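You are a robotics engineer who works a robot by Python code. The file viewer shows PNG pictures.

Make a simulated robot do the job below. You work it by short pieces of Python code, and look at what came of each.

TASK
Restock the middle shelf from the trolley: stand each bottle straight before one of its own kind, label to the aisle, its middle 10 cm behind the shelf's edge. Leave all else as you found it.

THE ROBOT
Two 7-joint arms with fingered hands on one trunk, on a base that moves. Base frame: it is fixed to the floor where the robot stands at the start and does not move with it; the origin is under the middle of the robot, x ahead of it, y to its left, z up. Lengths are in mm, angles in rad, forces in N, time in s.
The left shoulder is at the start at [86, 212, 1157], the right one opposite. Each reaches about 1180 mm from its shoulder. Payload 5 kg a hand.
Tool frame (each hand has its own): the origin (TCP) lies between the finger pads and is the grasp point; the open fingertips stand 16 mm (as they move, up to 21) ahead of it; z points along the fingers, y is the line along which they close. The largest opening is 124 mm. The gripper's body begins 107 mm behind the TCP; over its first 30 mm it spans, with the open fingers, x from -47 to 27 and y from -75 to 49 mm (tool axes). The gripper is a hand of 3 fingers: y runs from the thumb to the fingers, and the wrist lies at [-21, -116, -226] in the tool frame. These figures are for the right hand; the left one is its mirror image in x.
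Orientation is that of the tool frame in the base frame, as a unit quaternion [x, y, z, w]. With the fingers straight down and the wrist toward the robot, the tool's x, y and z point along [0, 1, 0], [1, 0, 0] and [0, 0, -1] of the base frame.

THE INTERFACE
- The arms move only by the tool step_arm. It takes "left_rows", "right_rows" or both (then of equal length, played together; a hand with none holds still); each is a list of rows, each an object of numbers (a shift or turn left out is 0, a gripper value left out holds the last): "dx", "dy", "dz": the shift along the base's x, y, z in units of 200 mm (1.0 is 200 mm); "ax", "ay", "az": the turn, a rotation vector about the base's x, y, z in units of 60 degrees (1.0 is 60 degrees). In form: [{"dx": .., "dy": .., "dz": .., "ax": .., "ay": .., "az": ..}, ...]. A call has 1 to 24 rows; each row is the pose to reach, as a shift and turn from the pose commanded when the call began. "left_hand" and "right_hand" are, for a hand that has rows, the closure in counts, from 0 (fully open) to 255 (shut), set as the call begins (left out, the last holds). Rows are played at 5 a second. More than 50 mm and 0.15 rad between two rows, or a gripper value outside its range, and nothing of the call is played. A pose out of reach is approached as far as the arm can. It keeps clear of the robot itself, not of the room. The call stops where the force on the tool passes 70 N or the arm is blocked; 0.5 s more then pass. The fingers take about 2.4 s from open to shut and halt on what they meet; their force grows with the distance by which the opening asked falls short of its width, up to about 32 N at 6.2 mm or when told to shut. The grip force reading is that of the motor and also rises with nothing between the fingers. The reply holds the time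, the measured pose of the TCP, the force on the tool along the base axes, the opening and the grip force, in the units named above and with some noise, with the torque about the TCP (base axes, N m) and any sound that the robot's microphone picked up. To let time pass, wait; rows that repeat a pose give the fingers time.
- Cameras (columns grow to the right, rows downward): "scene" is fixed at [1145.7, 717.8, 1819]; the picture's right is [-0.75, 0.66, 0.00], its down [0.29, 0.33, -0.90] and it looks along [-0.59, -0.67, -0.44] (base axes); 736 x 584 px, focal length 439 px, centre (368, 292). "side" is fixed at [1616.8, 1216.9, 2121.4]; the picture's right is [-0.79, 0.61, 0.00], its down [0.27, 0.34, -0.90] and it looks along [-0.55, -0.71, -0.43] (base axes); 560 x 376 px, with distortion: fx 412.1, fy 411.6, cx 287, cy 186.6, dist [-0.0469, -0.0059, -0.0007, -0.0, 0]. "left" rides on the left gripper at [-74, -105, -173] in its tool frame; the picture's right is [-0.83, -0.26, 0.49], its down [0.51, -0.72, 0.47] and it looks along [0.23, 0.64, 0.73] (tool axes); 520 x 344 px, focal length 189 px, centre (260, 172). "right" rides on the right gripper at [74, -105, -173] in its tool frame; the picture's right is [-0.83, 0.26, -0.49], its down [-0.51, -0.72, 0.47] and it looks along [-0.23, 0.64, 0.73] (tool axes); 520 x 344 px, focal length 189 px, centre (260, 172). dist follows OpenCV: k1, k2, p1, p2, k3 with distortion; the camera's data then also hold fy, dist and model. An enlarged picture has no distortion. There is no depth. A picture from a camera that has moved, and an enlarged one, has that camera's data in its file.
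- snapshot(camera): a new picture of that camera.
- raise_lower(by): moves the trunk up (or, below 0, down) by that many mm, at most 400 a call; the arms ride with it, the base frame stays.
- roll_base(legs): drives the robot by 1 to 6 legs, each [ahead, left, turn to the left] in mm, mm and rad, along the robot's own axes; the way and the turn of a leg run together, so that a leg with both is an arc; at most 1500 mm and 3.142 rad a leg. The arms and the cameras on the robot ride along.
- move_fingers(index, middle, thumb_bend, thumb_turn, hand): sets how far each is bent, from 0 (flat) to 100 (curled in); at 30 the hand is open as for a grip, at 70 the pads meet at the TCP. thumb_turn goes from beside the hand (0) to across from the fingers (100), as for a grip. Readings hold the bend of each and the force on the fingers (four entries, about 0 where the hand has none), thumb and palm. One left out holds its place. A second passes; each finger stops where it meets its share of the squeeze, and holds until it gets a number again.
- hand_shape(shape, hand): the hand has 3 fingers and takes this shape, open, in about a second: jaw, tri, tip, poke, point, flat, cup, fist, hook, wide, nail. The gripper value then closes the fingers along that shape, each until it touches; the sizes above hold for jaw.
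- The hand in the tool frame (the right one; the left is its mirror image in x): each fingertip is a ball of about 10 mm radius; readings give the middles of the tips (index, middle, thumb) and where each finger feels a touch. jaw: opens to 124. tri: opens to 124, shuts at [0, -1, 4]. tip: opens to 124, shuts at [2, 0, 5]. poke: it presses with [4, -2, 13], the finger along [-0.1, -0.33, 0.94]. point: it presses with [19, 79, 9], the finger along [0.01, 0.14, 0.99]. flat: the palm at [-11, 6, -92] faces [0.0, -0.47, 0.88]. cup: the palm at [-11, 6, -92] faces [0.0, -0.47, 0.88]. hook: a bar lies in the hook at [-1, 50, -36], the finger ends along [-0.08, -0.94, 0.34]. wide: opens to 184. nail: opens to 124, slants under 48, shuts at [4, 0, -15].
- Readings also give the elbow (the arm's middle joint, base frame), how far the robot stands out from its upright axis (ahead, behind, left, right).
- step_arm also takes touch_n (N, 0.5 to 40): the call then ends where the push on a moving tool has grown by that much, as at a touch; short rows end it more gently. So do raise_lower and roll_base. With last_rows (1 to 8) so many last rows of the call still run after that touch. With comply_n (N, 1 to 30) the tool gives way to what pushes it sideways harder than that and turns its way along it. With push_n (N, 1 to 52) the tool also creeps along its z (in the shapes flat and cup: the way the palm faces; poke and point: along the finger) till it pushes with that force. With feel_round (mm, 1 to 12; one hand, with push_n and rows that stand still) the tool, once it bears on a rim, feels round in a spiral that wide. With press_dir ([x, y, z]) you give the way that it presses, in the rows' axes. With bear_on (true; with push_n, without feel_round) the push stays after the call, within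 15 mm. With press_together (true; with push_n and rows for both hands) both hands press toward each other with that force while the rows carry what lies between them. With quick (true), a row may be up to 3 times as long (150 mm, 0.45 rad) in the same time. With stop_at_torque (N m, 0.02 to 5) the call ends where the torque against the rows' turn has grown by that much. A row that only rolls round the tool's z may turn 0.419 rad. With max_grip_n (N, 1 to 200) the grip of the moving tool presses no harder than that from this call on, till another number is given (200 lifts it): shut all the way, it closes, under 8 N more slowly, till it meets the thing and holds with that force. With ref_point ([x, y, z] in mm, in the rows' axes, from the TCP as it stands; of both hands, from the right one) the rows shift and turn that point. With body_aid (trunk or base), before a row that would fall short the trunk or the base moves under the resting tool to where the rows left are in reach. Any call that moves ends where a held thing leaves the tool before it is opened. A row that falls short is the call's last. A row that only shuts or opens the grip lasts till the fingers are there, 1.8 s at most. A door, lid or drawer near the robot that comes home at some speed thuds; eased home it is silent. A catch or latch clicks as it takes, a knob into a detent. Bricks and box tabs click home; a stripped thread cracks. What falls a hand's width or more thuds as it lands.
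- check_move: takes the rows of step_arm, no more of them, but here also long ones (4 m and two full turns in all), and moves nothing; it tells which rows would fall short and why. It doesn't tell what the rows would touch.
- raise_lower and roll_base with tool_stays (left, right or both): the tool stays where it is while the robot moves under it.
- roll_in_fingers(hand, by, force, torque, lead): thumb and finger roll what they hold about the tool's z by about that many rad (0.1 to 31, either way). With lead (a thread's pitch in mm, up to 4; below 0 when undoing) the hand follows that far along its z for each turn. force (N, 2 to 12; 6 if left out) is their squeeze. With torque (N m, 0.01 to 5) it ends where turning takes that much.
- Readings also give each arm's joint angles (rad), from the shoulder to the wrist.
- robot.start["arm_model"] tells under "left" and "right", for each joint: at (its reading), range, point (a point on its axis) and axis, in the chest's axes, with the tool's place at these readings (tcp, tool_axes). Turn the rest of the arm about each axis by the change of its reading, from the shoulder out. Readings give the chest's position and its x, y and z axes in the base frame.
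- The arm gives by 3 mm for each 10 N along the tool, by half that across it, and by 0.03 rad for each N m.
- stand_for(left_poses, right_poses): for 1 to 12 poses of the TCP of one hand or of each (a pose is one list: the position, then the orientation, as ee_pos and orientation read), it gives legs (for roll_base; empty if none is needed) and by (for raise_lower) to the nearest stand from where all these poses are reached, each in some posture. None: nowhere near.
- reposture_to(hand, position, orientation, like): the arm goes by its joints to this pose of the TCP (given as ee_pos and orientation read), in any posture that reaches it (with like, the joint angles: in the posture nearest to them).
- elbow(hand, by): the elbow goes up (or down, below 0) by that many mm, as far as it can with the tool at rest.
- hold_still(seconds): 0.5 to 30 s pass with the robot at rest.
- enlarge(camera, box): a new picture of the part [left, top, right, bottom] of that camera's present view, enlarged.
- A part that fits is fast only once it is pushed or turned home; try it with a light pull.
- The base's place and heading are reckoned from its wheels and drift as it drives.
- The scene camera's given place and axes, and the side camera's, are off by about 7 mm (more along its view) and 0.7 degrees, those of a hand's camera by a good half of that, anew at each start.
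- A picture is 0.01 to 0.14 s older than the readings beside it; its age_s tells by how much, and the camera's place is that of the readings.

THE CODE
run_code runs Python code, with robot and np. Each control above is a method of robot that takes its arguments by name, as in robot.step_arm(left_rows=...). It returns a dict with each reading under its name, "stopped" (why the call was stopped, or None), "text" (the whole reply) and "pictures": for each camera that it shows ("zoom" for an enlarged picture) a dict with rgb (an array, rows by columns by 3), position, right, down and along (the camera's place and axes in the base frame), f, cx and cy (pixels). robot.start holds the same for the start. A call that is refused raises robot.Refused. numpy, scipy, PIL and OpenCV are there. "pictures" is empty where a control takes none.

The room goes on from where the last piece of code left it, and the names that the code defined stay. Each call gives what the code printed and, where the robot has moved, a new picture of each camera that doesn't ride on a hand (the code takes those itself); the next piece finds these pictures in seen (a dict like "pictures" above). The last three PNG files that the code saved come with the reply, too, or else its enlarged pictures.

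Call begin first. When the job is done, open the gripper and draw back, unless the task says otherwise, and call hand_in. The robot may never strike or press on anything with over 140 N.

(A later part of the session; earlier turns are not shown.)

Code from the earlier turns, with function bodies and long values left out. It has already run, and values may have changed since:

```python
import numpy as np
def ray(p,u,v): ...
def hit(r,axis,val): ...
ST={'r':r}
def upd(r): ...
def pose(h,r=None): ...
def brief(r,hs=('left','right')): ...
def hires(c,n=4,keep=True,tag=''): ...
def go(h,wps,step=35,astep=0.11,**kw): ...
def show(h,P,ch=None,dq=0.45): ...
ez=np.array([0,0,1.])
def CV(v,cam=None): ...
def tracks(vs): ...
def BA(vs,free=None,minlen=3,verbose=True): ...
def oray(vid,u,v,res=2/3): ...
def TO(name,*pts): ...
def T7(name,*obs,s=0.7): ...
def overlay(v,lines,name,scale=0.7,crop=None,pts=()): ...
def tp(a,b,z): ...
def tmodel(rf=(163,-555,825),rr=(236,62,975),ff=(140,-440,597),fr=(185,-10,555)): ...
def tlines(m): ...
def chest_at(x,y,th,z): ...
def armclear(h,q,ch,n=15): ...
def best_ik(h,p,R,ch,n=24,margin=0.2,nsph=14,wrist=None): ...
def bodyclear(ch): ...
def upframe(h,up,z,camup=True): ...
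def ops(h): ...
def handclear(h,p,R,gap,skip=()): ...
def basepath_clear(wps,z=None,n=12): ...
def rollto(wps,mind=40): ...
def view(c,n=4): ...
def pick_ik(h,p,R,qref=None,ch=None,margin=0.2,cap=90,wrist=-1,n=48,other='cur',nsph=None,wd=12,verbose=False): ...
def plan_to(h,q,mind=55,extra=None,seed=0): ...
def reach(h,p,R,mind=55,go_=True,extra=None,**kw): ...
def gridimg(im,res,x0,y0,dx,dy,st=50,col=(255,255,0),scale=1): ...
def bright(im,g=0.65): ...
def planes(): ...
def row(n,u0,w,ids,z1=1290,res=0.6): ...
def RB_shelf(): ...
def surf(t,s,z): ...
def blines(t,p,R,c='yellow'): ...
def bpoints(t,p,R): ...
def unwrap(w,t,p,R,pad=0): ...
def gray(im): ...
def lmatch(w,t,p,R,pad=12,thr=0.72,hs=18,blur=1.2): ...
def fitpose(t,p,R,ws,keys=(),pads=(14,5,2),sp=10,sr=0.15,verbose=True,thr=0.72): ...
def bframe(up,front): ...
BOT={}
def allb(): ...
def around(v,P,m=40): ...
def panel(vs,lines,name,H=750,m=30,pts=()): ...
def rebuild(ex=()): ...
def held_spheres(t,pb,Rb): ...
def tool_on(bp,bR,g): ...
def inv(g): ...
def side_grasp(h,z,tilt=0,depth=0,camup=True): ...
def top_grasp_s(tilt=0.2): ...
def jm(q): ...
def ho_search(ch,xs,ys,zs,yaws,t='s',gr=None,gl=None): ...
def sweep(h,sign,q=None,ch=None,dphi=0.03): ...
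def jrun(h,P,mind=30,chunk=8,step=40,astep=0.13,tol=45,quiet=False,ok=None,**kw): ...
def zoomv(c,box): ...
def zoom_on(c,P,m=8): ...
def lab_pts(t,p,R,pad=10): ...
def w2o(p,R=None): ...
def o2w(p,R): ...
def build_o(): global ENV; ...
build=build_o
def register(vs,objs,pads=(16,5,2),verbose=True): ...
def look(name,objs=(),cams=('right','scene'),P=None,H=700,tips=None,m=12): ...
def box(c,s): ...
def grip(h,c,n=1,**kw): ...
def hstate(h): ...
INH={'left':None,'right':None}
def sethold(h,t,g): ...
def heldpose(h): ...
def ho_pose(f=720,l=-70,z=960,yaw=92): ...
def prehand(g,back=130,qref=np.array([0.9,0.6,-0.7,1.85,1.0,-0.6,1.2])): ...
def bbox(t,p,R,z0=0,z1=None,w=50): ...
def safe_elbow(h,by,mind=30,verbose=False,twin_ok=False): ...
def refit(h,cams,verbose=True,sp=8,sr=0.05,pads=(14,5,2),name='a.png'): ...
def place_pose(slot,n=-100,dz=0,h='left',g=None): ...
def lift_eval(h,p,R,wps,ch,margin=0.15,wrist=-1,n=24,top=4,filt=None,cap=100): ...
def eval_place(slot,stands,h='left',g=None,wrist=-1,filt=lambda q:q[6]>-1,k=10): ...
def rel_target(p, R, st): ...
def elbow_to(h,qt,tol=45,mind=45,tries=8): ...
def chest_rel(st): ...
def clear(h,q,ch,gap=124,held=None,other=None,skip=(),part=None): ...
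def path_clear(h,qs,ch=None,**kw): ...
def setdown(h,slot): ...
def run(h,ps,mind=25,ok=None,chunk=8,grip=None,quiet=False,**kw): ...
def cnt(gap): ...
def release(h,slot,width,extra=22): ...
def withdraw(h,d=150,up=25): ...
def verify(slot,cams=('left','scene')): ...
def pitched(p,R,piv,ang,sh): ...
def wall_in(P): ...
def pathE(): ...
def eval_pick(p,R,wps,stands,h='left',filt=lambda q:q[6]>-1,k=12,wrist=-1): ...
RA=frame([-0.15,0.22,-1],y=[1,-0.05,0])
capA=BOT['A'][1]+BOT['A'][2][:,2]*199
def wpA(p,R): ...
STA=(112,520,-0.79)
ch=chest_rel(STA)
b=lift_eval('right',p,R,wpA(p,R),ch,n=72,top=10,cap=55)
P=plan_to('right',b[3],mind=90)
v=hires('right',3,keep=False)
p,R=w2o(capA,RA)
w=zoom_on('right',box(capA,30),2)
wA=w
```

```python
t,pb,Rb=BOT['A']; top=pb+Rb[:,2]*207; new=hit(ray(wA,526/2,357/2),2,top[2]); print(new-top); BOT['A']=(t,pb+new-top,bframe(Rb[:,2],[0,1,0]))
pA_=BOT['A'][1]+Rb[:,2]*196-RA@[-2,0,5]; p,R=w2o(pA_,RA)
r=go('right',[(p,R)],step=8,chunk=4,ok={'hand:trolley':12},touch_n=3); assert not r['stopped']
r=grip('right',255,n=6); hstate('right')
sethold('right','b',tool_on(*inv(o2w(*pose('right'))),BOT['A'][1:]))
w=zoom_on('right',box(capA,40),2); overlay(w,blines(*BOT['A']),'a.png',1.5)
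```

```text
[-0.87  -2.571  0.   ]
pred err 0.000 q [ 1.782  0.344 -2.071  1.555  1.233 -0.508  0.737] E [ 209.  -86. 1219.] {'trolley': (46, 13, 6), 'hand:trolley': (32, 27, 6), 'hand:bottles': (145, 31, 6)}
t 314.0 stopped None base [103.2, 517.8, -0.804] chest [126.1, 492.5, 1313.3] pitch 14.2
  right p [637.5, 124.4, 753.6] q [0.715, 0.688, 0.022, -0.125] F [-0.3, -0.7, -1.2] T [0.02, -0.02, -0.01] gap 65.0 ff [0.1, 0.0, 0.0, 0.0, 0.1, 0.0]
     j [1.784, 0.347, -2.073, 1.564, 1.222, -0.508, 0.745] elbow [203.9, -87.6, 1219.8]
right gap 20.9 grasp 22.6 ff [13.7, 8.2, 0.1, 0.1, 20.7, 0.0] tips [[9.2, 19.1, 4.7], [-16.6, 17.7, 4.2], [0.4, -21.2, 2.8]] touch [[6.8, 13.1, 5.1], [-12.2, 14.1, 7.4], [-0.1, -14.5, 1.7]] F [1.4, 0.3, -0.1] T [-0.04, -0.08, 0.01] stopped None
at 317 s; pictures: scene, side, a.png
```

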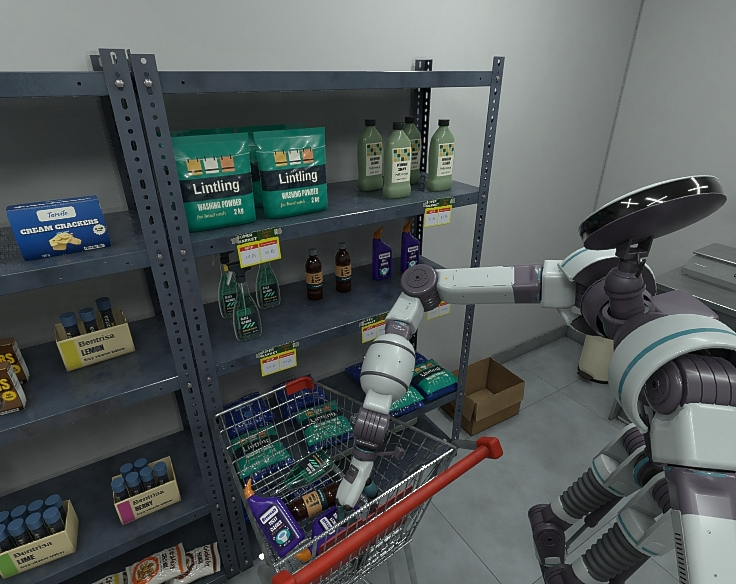

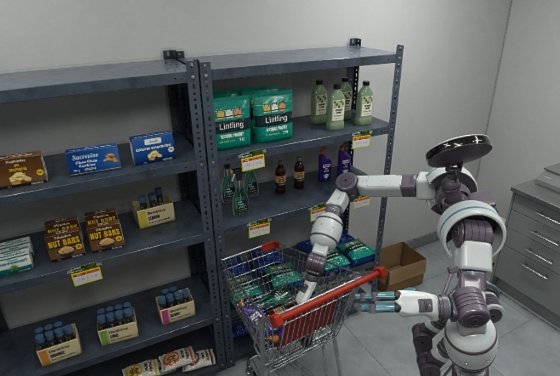

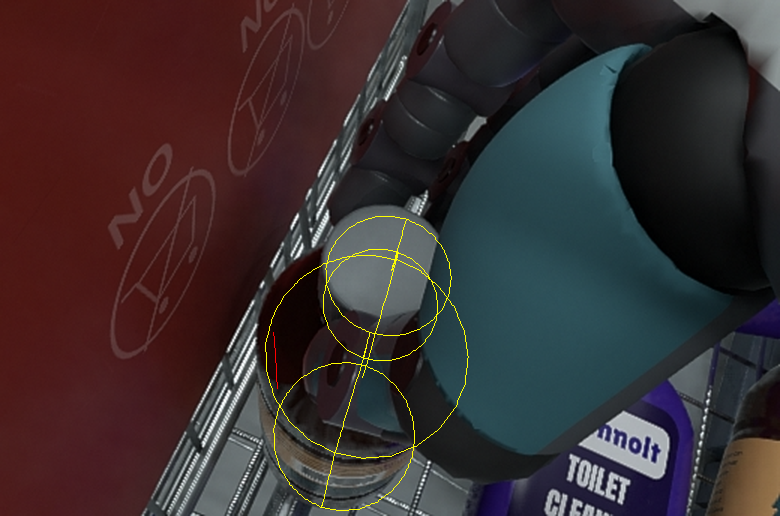

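```python
t,pb,Rb=heldpose('right'); gA=inv(INH['right'][1:]); Rv=bframe(ez,-Rb[:,1]); BOT.pop('A'); rebuild()
OKT={'held:trolley':-30,'held:bottles':-15,'held:chassis':-100,'hand:trolley':12}
r=go('right',[w2o(*tool_on(pb+[0,0,6],Rv,gA))],step=6,astep=0.03,chunk=24,ok=OKT); hstate('right')
r=go('right',[w2o(*tool_on(pb+[0,0,40],Rv,gA))],step=6,chunk=24,ok=OKT,quiet=True); r=upd(robot.hold_still(seconds=1)); hstate('right')
hp=heldpose('right'); ws=look('a.png',[hp],cams=('right','scene'),P=bbox(*hp),H=600,m=5,tips=['right'])
```

```text
pred err 0.000 q [ 1.701  0.427 -1.951  1.433  1.753 -0.502  0.188] E [ 169.  -97. 1191.] {'trolley': (46, 13, 0), 'hand:trolley': (39, 27, 0), 'held:trolley': (-18, 35, 0), 'held:chassis': (108, 35, 0), 'hand:bottles': (138, 31, 6), 'held:bottles': (19, 35, 6)}
t 318.9 stopped None base [103.2, 517.8, -0.804] chest [127.9, 490.4, 1310.3] pitch 14.3
  right p [636.2, 87.1, 764.7] q [0.698, 0.684, 0.094, -0.19] F [0.5, -1.3, -5.2] T [0.0, -0.02, -0.01] gap 19.8 ff [20.0, 10.7, 0.1, 0.1, 28.8, 0.0]
     j [1.7, 0.435, -1.939, 1.44, 1.754, -0.506, 0.182] elbow [167.4, -100.4, 1188.4]
  >> right_touch: [[6.5, 13.1, 4.4], [-10.8, 13.7, 5.0], [1.0, -13.9, 2.3]]
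right gap 19.8 grasp 32.0 ff [20.0, 10.7, 0.1, 0.1, 28.8, 0.0] tips [[10.2, 18.9, 4.8], [-15.7, 18.2, 3.2], [0.4, -21.2, 2.8]] touch [[6.5, 13.1, 4.4], [-10.8, 13.7, 5.0], [1.0, -13.9, 2.3]] F [0.5, -1.3, -5.2] T [0.0, -0.02, -0.01] stopped None
right gap 19.7 grasp 31.9 ff [24.7, 11.7, 0.1, 0.1, 29.6, 0.1] tips [[6.6, 20.2, 5.0], [-16.3, 17.4, 4.2], [3.7, -22.7, 3.2]] touch [[4.6, 14.4, 4.4], [-11.8, 11.7, 4.0], [2.7, -13.5, 1.7]] F [0.0, 0.0, -4.4] T [0.03, -0.07, -0.01] stopped None
at 322 s; pictures: scene, side, a.png
```

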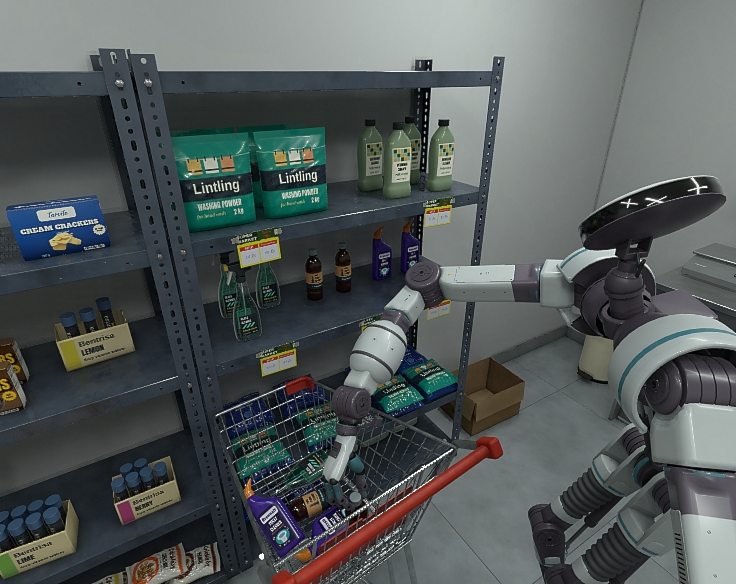

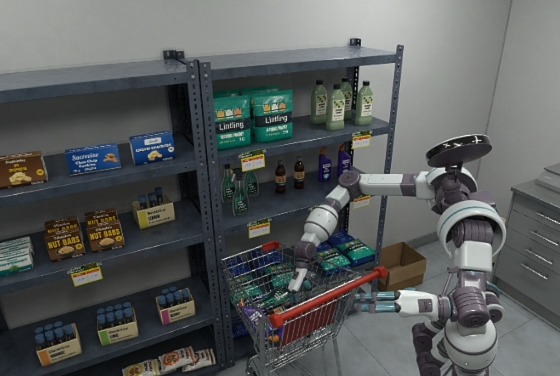

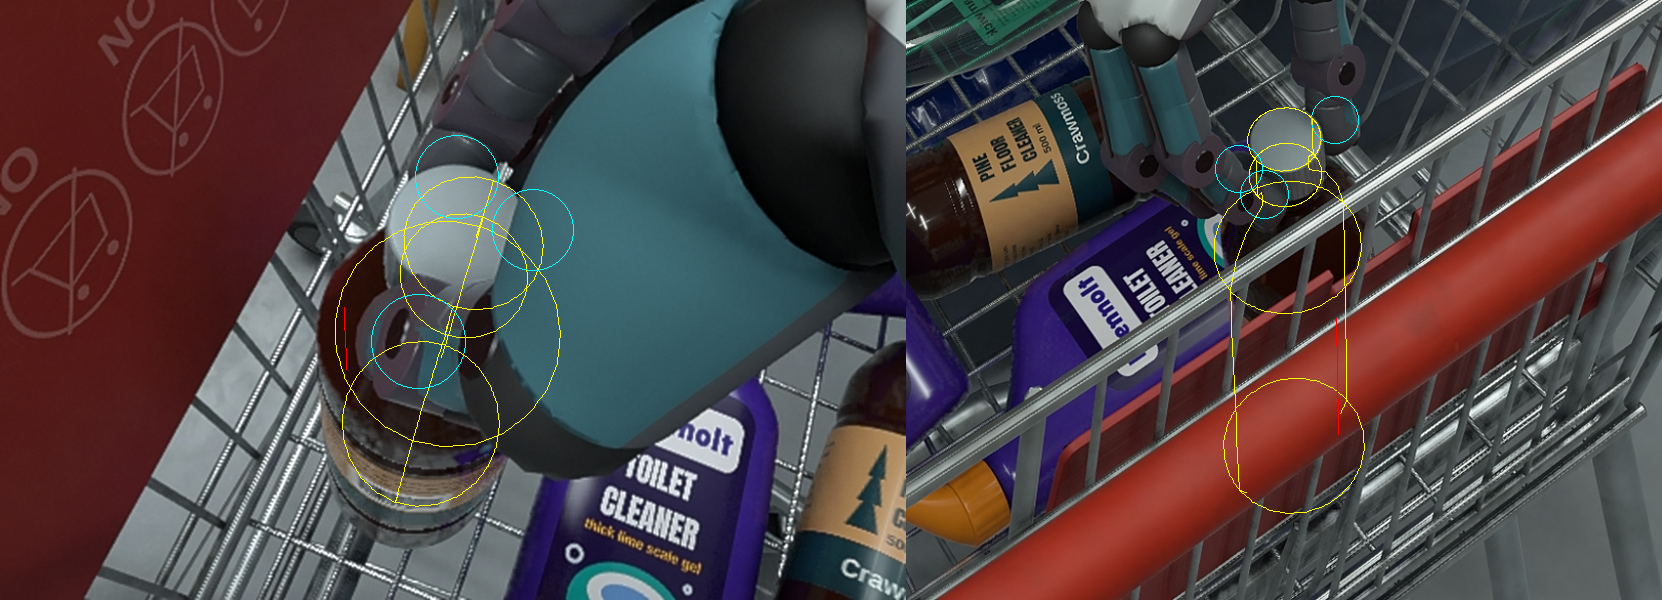

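```python
for i in range(4):
    r=upd(robot.hold_still(seconds=3)); hstate('right')
p,R=pose('right'); r=go('right',[(p+[0,0,15],R),(p,R),(p+[0,0,15],R),(p,R)],step=15,chunk=24,ok=OKT,quiet=True); hstate('right')
hp=heldpose('right'); ws=look('a.png',[hp],cams=('right','scene'),P=bbox(*hp),H=600,m=5,tips=['right'])
```

```text
right gap 19.9 grasp 32.3 ff [22.1, 14.6, 0.0, 0.1, 29.8, 0.1] tips [[6.6, 20.2, 5.0], [-16.3, 17.8, 4.3], [0.3, -21.9, 3.7]] touch [[3.5, 14.2, 4.2], [-12.5, 13.5, 2.6], [-0.3, -14.3, 2.3]] F [-0.2, 0.3, -4.4] T [0.01, -0.04, -0.03] stopped None
right gap 19.9 grasp 31.9 ff [22.0, 14.8, 0.1, 0.0, 29.8, 0.1] tips [[6.6, 20.2, 5.0], [-16.3, 17.8, 4.3], [0.3, -21.9, 3.7]] touch [[3.7, 13.2, 4.6], [-11.7, 13.3, 3.3], [-0.3, -14.0, 2.6]] F [-0.7, -0.1, -4.8] T [0.01, -0.06, 0.02] stopped None
right gap 20.1 grasp 32.2 ff [21.6, 15.2, 0.1, 0.0, 29.6, 0.1] tips [[6.6, 20.2, 5.0], [-15.6, 19.1, 3.7], [-0.7, -21.6, 3.7]] touch [[4.2, 13.8, 4.6], [-13.5, 12.9, 2.9], [-1.2, -14.4, 2.7]] F [0.5, 0.2, -5.1] T [0.0, 0.0, 0.01] stopped None
right gap 19.3 grasp 32.0 ff [21.9, 11.9, 0.0, 0.0, 28.7, 0.0] tips [[7.9, 19.1, 5.5], [-15.7, 17.9, 3.7], [-0.7, -21.6, 3.7]] touch [[5.2, 13.9, 3.2], [-12.3, 14.0, 3.4], [-0.4, -14.5, 2.3]] F [-0.6, 0.4, -4.0] T [0.01, -0.04, -0.02] stopped None
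right gap 19.4 grasp 31.7 ff [22.1, 11.5, 0.0, 0.0, 28.5, 0.0] tips [[7.9, 19.1, 5.5], [-15.7, 17.9, 3.7], [-0.1, -21.4, 2.9]] touch [[5.7, 13.0, 3.9], [-11.7, 14.4, 4.3], [0.2, -13.5, 2.2]] F [0.2, 0.2, -5.0] T [0.0, -0.04, 0.02] stopped None
at 335 s; pictures: scene, side, a.png
```

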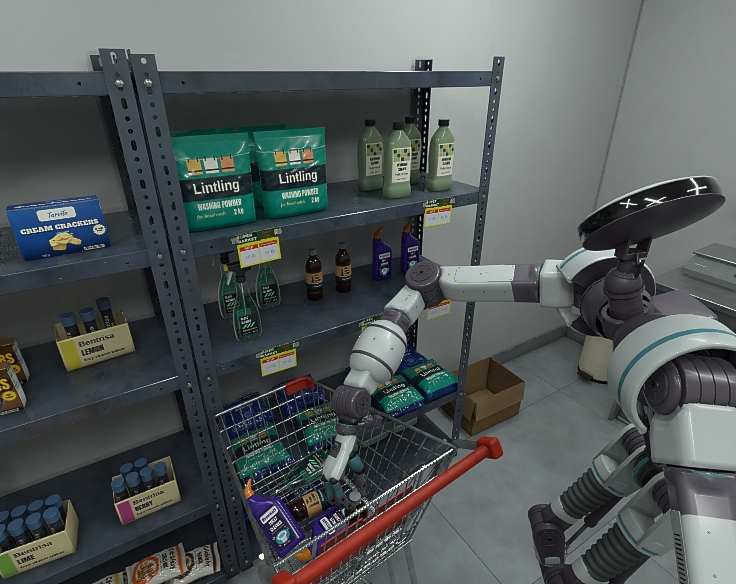

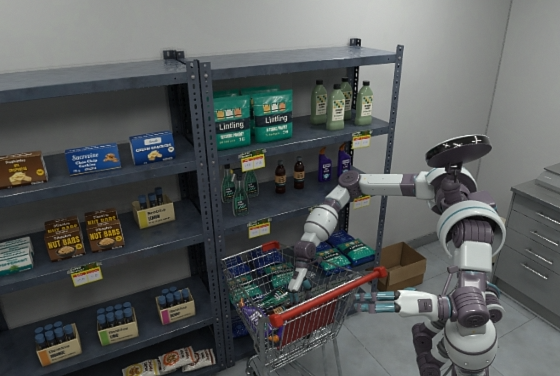

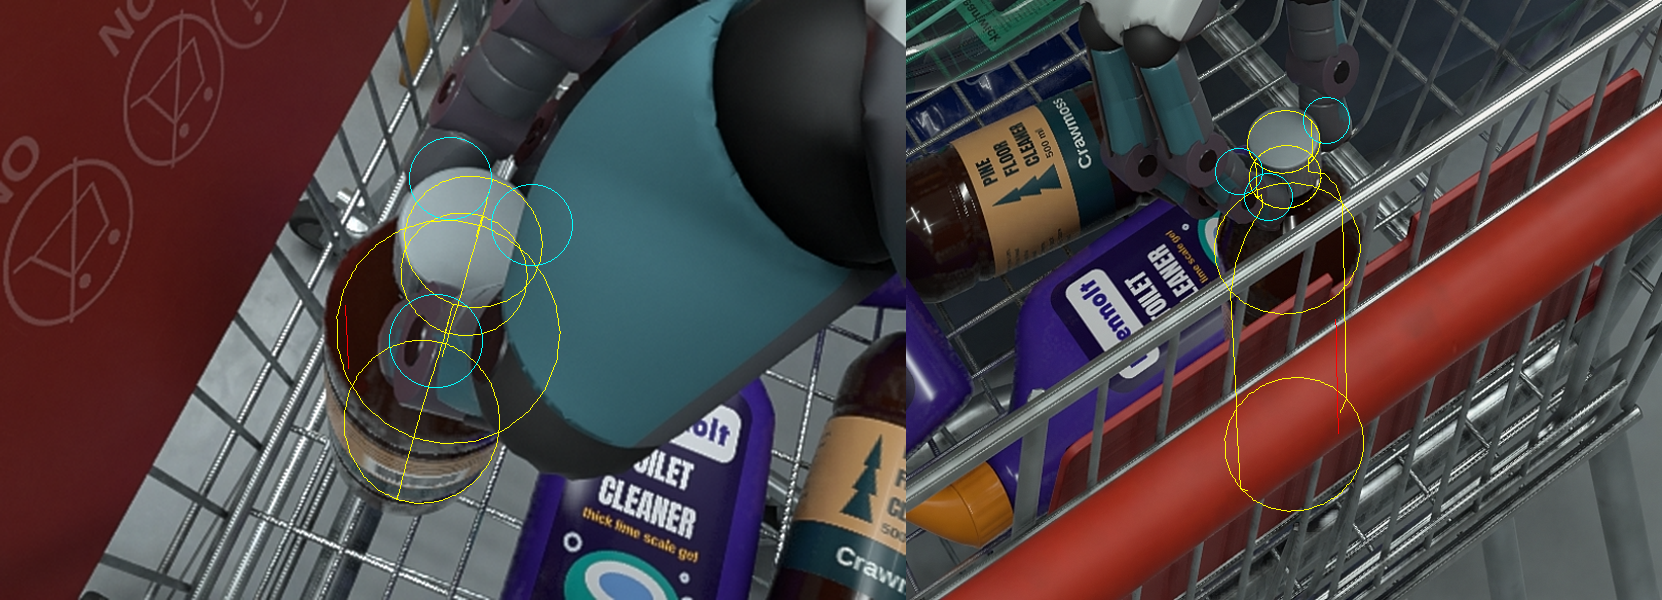

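```python
r=go('right',[w2o(*tool_on(np.array(b,float),Rv,gA)) for b in ([630,70,700],[600,30,1000],[480,30,1000])],step=20,chunk=12,ok=OKT); hstate('right')
r=rollto([(-385,690,ST['r']['robot x, y, heading'][2])]); build(); hstate('right')
hp=heldpose('right'); ws=look('a.png',[hp],cams=('right','scene'),P=bbox(*hp),H=600,m=5,tips=['right'])
```

```text
pred err 0.001 q [ 2.263  0.895 -1.747  1.926  2.036 -1.002  0.297] E [ -47. -138. 1404.] {'shelf': (63, 7, 28), 'trolley': (93, 13, 0), 'hand:trolley': (88, 27, 0), 'held:trolley': (38, 35, 0), 'held:chassis': (130, 35, 0), 'stock': (118, 7, 28), 'held:bottles': (24, 35, 0)}
t 343.1 stopped None base [103.1, 517.8, -0.804] chest [126.3, 491.6, 1314.1] pitch 14.0
  right p [477.3, 29.6, 1199.7] q [0.7, 0.683, 0.091, -0.188] F [-0.4, -0.4, -5.2] T [-0.04, -0.02, 0.01] gap 19.1 ff [24.1, 12.0, 0.1, 0.0, 29.1, 0.0]
     j [2.255, 0.895, -1.752, 1.929, 2.032, -0.993, 0.295] elbow [-48.7, -133.6, 1406.1]
  >> right_touch: [[6.9, 14.3, 3.7], [-10.6, 12.9, 4.6], [2.2, -13.0, 1.4]]
right gap 19.1 grasp 32.0 ff [24.1, 12.0, 0.1, 0.0, 29.1, 0.0] tips [[10.2, 18.8, 4.9], [-15.8, 16.4, 3.8], [1.4, -22.5, 3.1]] touch [[6.9, 14.3, 3.7], [-10.6, 12.9, 4.6], [2.2, -13.0, 1.4]] F [-0.4, -0.4, -5.2] T [-0.04, -0.02, 0.01] stopped None
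{'left': (347, 'trolley', 1, [58.73, 533.45, -0.8]), 'right': (56, 'held:trolley', 35, [58.73, 533.45, -0.8]), 'body': (271, [58.73, 533.45, -0.8])}
stand 14 [-387.0, 685.5, -0.8]
right gap 19.3 grasp 32.2 ff [22.0, 13.1, 0.0, 0.0, 27.7, 0.0] tips [[10.2, 18.8, 4.9], [-15.8, 16.4, 3.8], [0.4, -22.1, 3.3]] touch [[6.2, 13.0, 3.3], [-10.6, 12.4, 4.7], [1.7, -14.2, 1.8]] F [-0.1, 0.6, -5.5] T [-0.02, -0.05, 0.0] stopped None
at 347 s; pictures: scene, side, a.png
```

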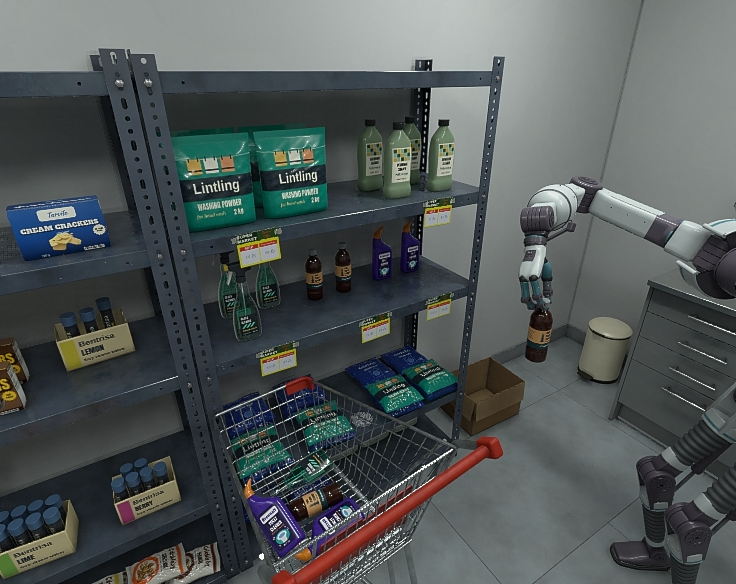

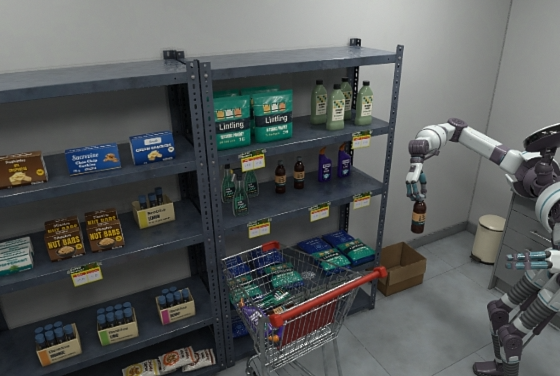

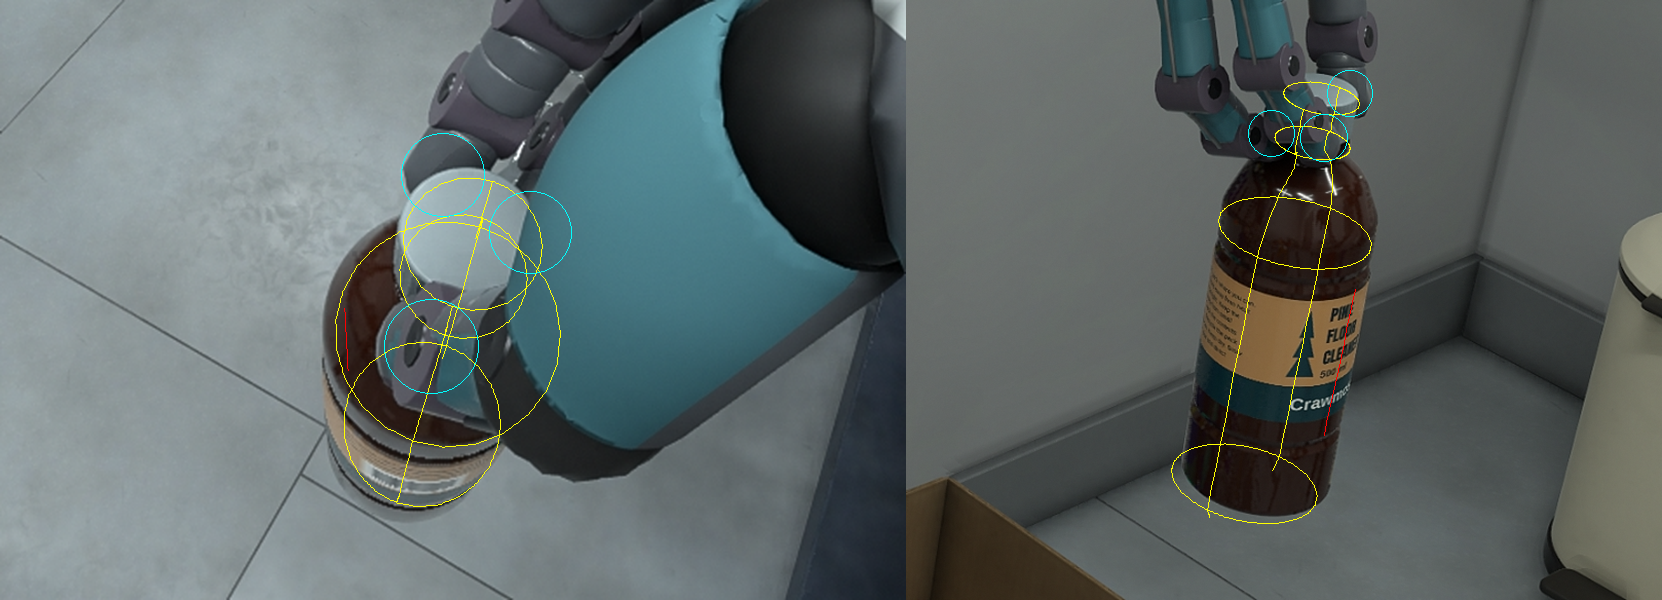

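```python
bp,bR=ho_pose(z=980); pr_,Rr=tool_on(bp,bR,inv(INH['right'][1:]))
r=go('right',[(pr_,Rr)],step=22,astep=0.08,chunk=12); hstate('right')
gD=side_grasp('left',88,0.25,1)
r=grip('left',20); P=prehand(gD,qref=np.array([1.0,0.65,-0.87,1.9,0.85,-0.47,1.45])); show('left',P); r=jrun('left',P,chunk=6)
hp=heldpose('right'); ws=look('a.png',[hp],cams=('left','scene'),P=bbox(*hp),H=600,m=5)
```

```text
pred err 0.000 q [ 2.375  0.815 -1.957  1.905  1.543 -0.87   1.254] E [-509.   43. 1448.] {}
t 349.5 stopped None base [-387.1, 685.5, -0.8] chest [-363.5, 662.6, 1316.7] pitch 13.8
  right p [65.6, 121.7, 1180.7] q [0.903, 0.376, 0.152, -0.145] F [1.5, 0.0, -5.5] T [-0.03, 0.01, 0.01] gap 19.3 ff [22.0, 13.6, 0.1, 0.1, 27.8, 0.0]
     j [2.353, 0.812, -1.944, 1.895, 1.539, -0.878, 1.25] elbow [-506.5, 42.9, 1447.0]
  >> right_touch: [[6.8, 13.5, 3.8], [-10.9, 13.2, 5.1], [1.5, -14.6, 2.0]]
right gap 19.3 grasp 32.1 ff [22.0, 13.6, 0.1, 0.1, 27.8, 0.0] tips [[10.2, 18.8, 4.9], [-15.8, 16.4, 3.8], [0.4, -22.1, 3.3]] touch [[6.8, 13.5, 3.8], [-10.9, 13.2, 5.1], [1.5, -14.6, 2.0]] F [1.5, 0.0, -5.5] T [-0.03, 0.01, 0.01] stopped None
ik [ 1.035  0.66  -0.892  1.92   0.796 -0.443  1.579] clear 231 E [ 182.  794. 1019.]
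0.0004498706331116714 [ 1.173  0.97  -1.022  1.96   1.214 -0.259  1.378] {'other': (29, 27, 0)}
[ 0.574  0.79   0.755  2.066  1.271 -1.153  0.851] E [ 125.  977. 1005.] W [ 325.  870. 1385.] p [ 423.  636. 1374.] 254
[ 0.724  0.835  0.311  2.04   1.256 -0.93   0.982] E [ 163.  944. 1031.] W [ 335.  710. 1365.] p [ 381.  460. 1359.] 258
[ 0.873  0.88  -0.133  2.013  1.242 -0.706  1.114] E [ 193.  919. 1061.] W [ 309.  576. 1316.] p [ 306.  322. 1306.] 239
[ 1.023  0.925 -0.577  1.987  1.228 -0.482  1.246] E [ 215.  902. 1092.] W [ 266.  487. 1236.] p [ 223.  237. 1216.] 158
[ 1.173  0.97  -1.022  1.96   1.214 -0.259  1.378] E [ 232.  895. 1123.] W [ 224.  452. 1134.] p [ 153.  211. 1099.] 93
  6/22 elbow 11->11 (None) dq 0.02
  11/22 elbow 75->75 (False) dq 0.17
  13/22 elbow 114->114 (False) dq 0.26
  15/22 elbow 156->156 (False) dq 0.35
  17/22 elbow 197->3 (True) dq 0.02
  20/22 elbow 85->3 (True) dq 0.05
  22/22 elbow 30->30 (None) dq 0.13
t 361.2 stopped None base [-387.0, 685.5, -0.8] chest [-361.1, 663.4, 1313.7] pitch 14.0
  left p [152.9, 209.0, 1099.6] q [0.724, 0.309, -0.567, 0.242] F [0.7, -0.4, 0.3] T [0.06, -0.02, 0.01] gap 113.9 ff [0.1, 0.0, 0.0, 0.1, 0.0, 0.0]
     j [1.087, 0.927, -0.895, 1.962, 1.241, -0.325, 1.304] elbow [222.2, 891.6, 1094.7]
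  >> right_touch: [[5.0, 13.1, 4.4], [-11.6, 12.5, 4.5], [0.6, -15.0, 2.1]]
at 361 s; pictures: scene, side, a.png
```

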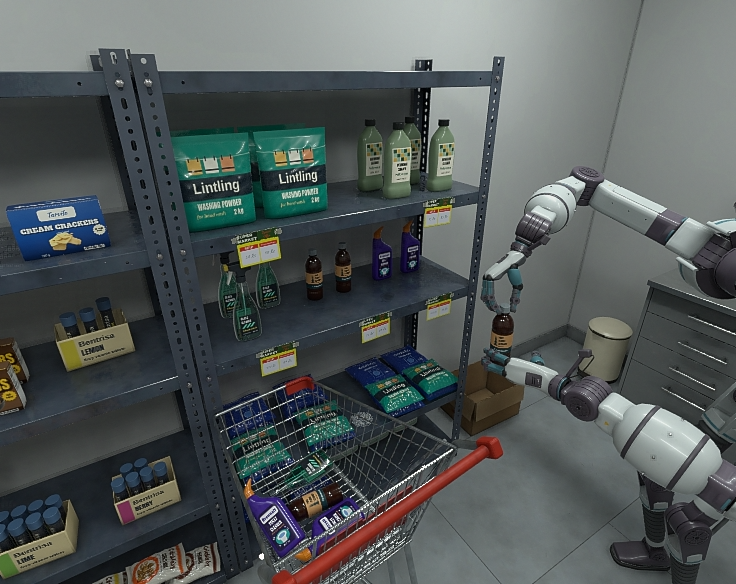

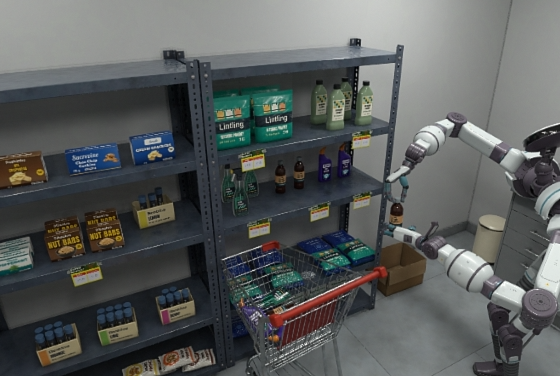

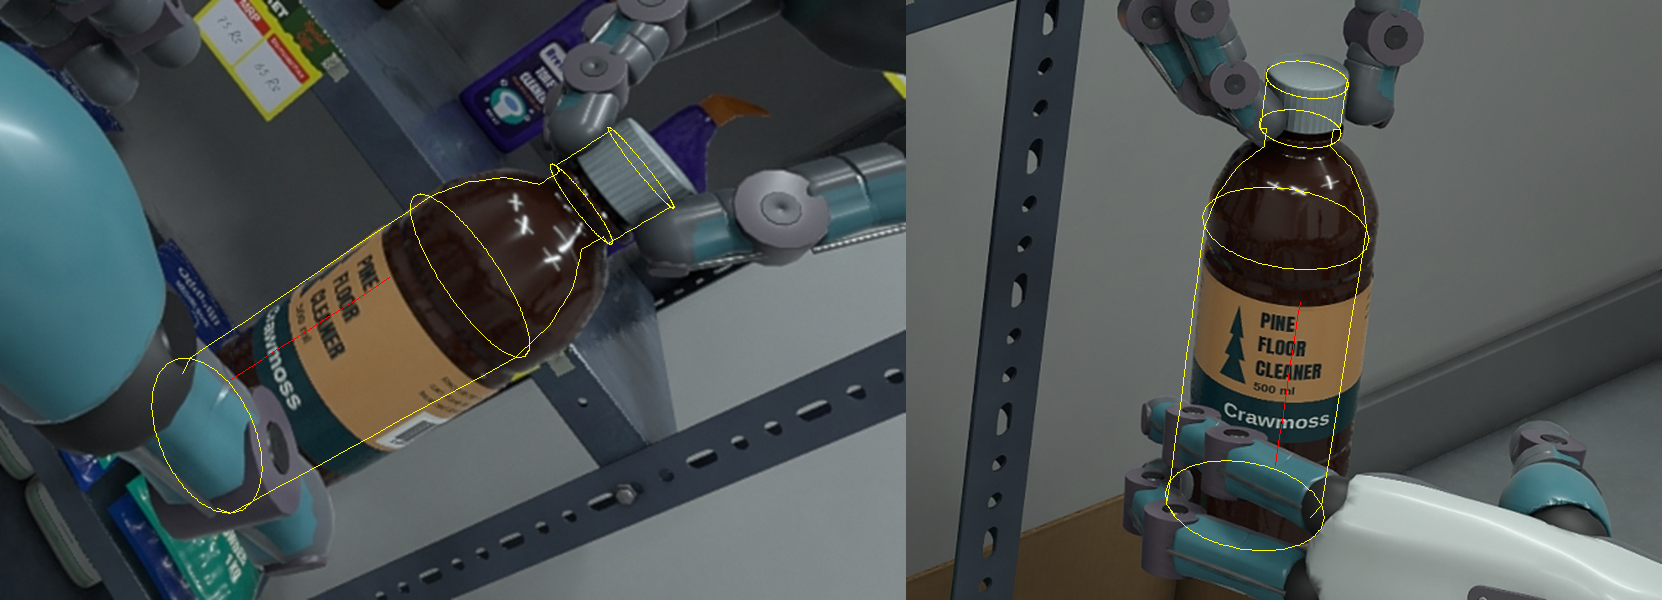

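```python
refit('right',['left','scene'],sp=10,sr=0.2,pads=(16,8,3,2))
bp,bR=ho_pose(z=980); pr_,Rr=tool_on(bp,bR,inv(INH['right'][1:]))
r=go('right',[(pr_,Rr)],step=10,astep=0.05,chunk=12,quiet=True); r=upd(robot.hold_still(seconds=1)); hstate('right')
refit('right',['left'],sp=5,sr=0.04,pads=(8,3,2))
hp=heldpose('right'); ws=look('a.png',[hp],cams=('left','scene'),P=bbox(*hp),H=600,m=5)
```

```text
b base [ 63.2 123.7 984. ] up [ 0.028 -0.026  0.999] front [ 0.809  0.587 -0.008] n [(135, 0.06)] keys []
change [-0.9  4.3  5. ] [  1.1   1.6 -10.8]
right gap 19.4 grasp 32.6 ff [23.9, 16.1, 0.2, 0.0, 29.9, 0.0] tips [[7.9, 18.7, 5.1], [-15.3, 17.3, 4.2], [0.0, -21.7, 2.8]] touch [[5.4, 13.0, 3.9], [-12.3, 12.6, 2.6], [1.0, -15.2, 2.2]] F [-0.4, -0.3, -4.8] T [0.02, 0.0, -0.02] stopped None
b base [ 60.6 119.2 981.9] up [0.001 0.002 1.   ] front [ 0.684  0.73  -0.002] n [(136, 0.07)] keys []
change [-2.6  2.   3.7] [0.1 0.  0. ]
at 364 s; pictures: scene, side, a.png
```

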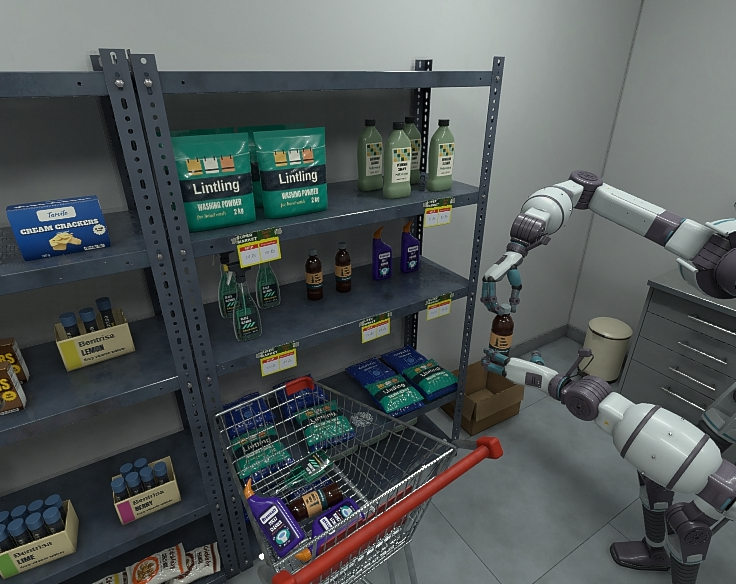

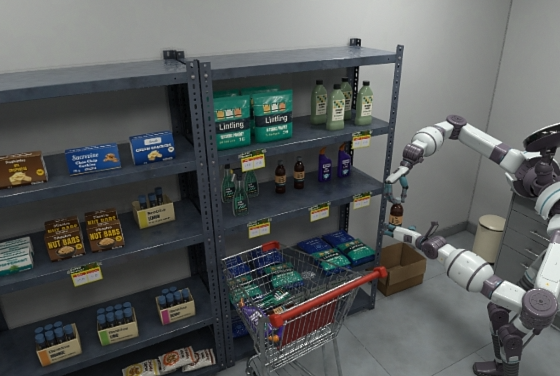

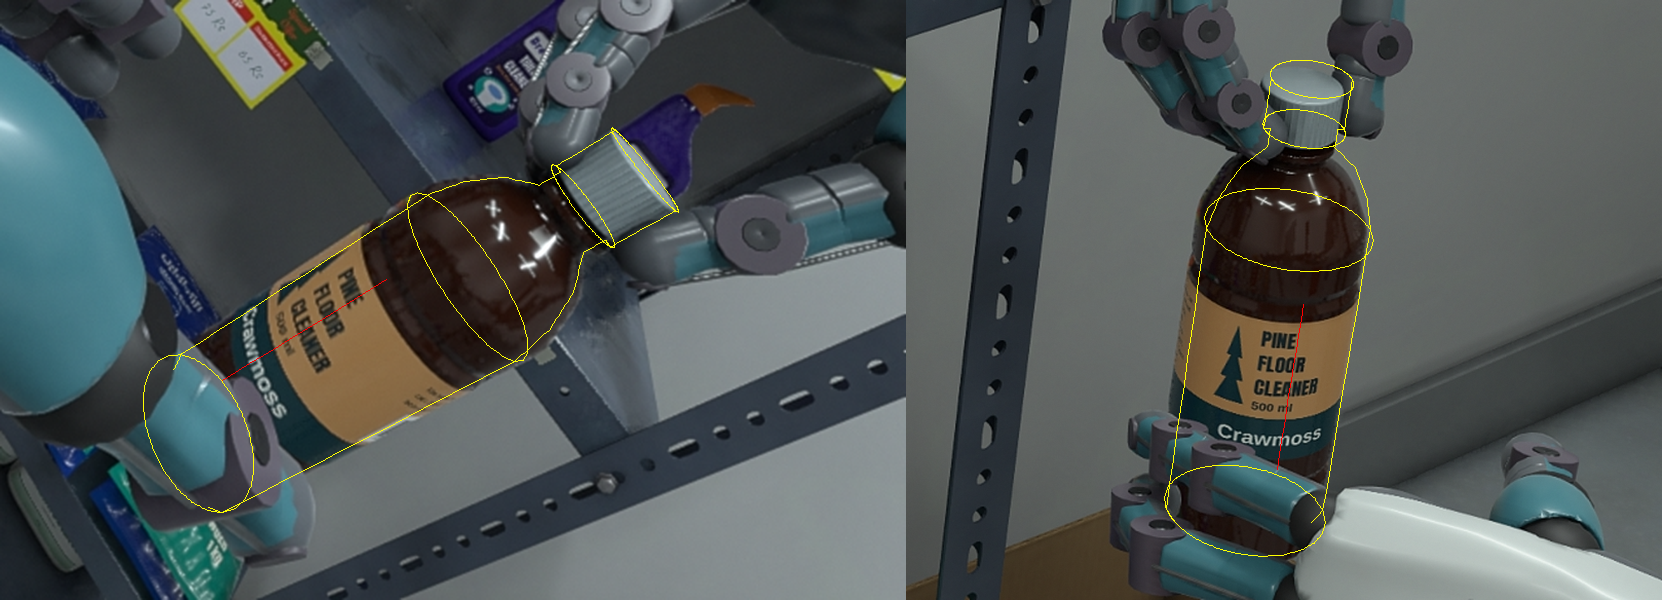

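```python
pl_,Rl=w2o(*tool_on(*heldpose('right')[1:],gD))
r=go('left',[(pl_-Rl[:,2]*55,Rl)],step=20,ok={'other':-30},quiet=True)
refit('right',['left'],sp=4,sr=0.03,pads=(6,2)); pl_,Rl=w2o(*tool_on(*heldpose('right')[1:],gD))
r=go('left',[(pl_,Rl)],step=10,ok={'other':-40},touch_n=3); assert not r['stopped']
r=grip('left',255,n=6); r=upd(robot.hold_still(seconds=1)); hstate('left'); hstate('right')
hp=heldpose('right'); ws=look('a.png',[hp],cams=('left','scene'),P=bbox(*hp,w=80),H=600,m=5,tips=['left'])
```

```text
b base [ 59.9 119.9 982. ] up [0.001 0.001 1.   ] front [ 0.684  0.729 -0.001] n [(87, 0.11)] keys []
change [-0.2  0.3  0.1] [ 0.1  0.  -0.1]
pred err 0.001 q [ 0.985  0.618 -0.815  1.941  0.799 -0.503  1.522] E [167. 791. 995.] {'other': (19, 19, 5)}
t 368.1 stopped None base [-387.1, 685.5, -0.8] chest [-361.2, 663.3, 1313.5] pitch 14.0
  left p [59.8, 121.6, 1069.5] q [0.728, 0.309, -0.561, 0.243] F [0.3, -0.4, 0.7] T [0.03, -0.02, 0.01] gap 113.9 ff [0.1, 0.1, 0.0, 0.0, 0.1, 0.0]
     j [0.991, 0.623, -0.822, 1.937, 0.805, -0.496, 1.511] elbow [168.7, 789.3, 998.6]
  >> right_touch: [[5.5, 13.8, 3.1], [-11.7, 13.3, 3.0], [0.2, -15.2, 2.2]]
left gap 52.4 grasp 32.1 ff [19.2, 12.3, 0.0, 0.0, 29.4, 0.0] tips [[-9.3, 36.2, 5.4], [15.9, 38.4, 5.4], [-0.2, -38.5, 4.1]] touch [[-8.4, 29.9, 2.6], [16.2, 31.5, 2.6], [-0.6, -32.7, 0.2]] F [-0.5, -0.6, -0.1] T [0.01, -0.02, -0.06] stopped None
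right gap 19.4 grasp 31.5 ff [20.5, 10.5, 0.1, 0.1, 27.5, 0.1] tips [[10.1, 18.8, 5.5], [-15.8, 16.9, 4.3], [0.0, -21.7, 2.8]] touch [[7.1, 13.2, 4.1], [-11.6, 12.5, 3.1], [1.0, -14.5, 2.5]] F [-0.4, 0.1, -5.1] T [0.05, 0.02, 0.05] stopped None
at 373 s; pictures: scene, side, a.png
```

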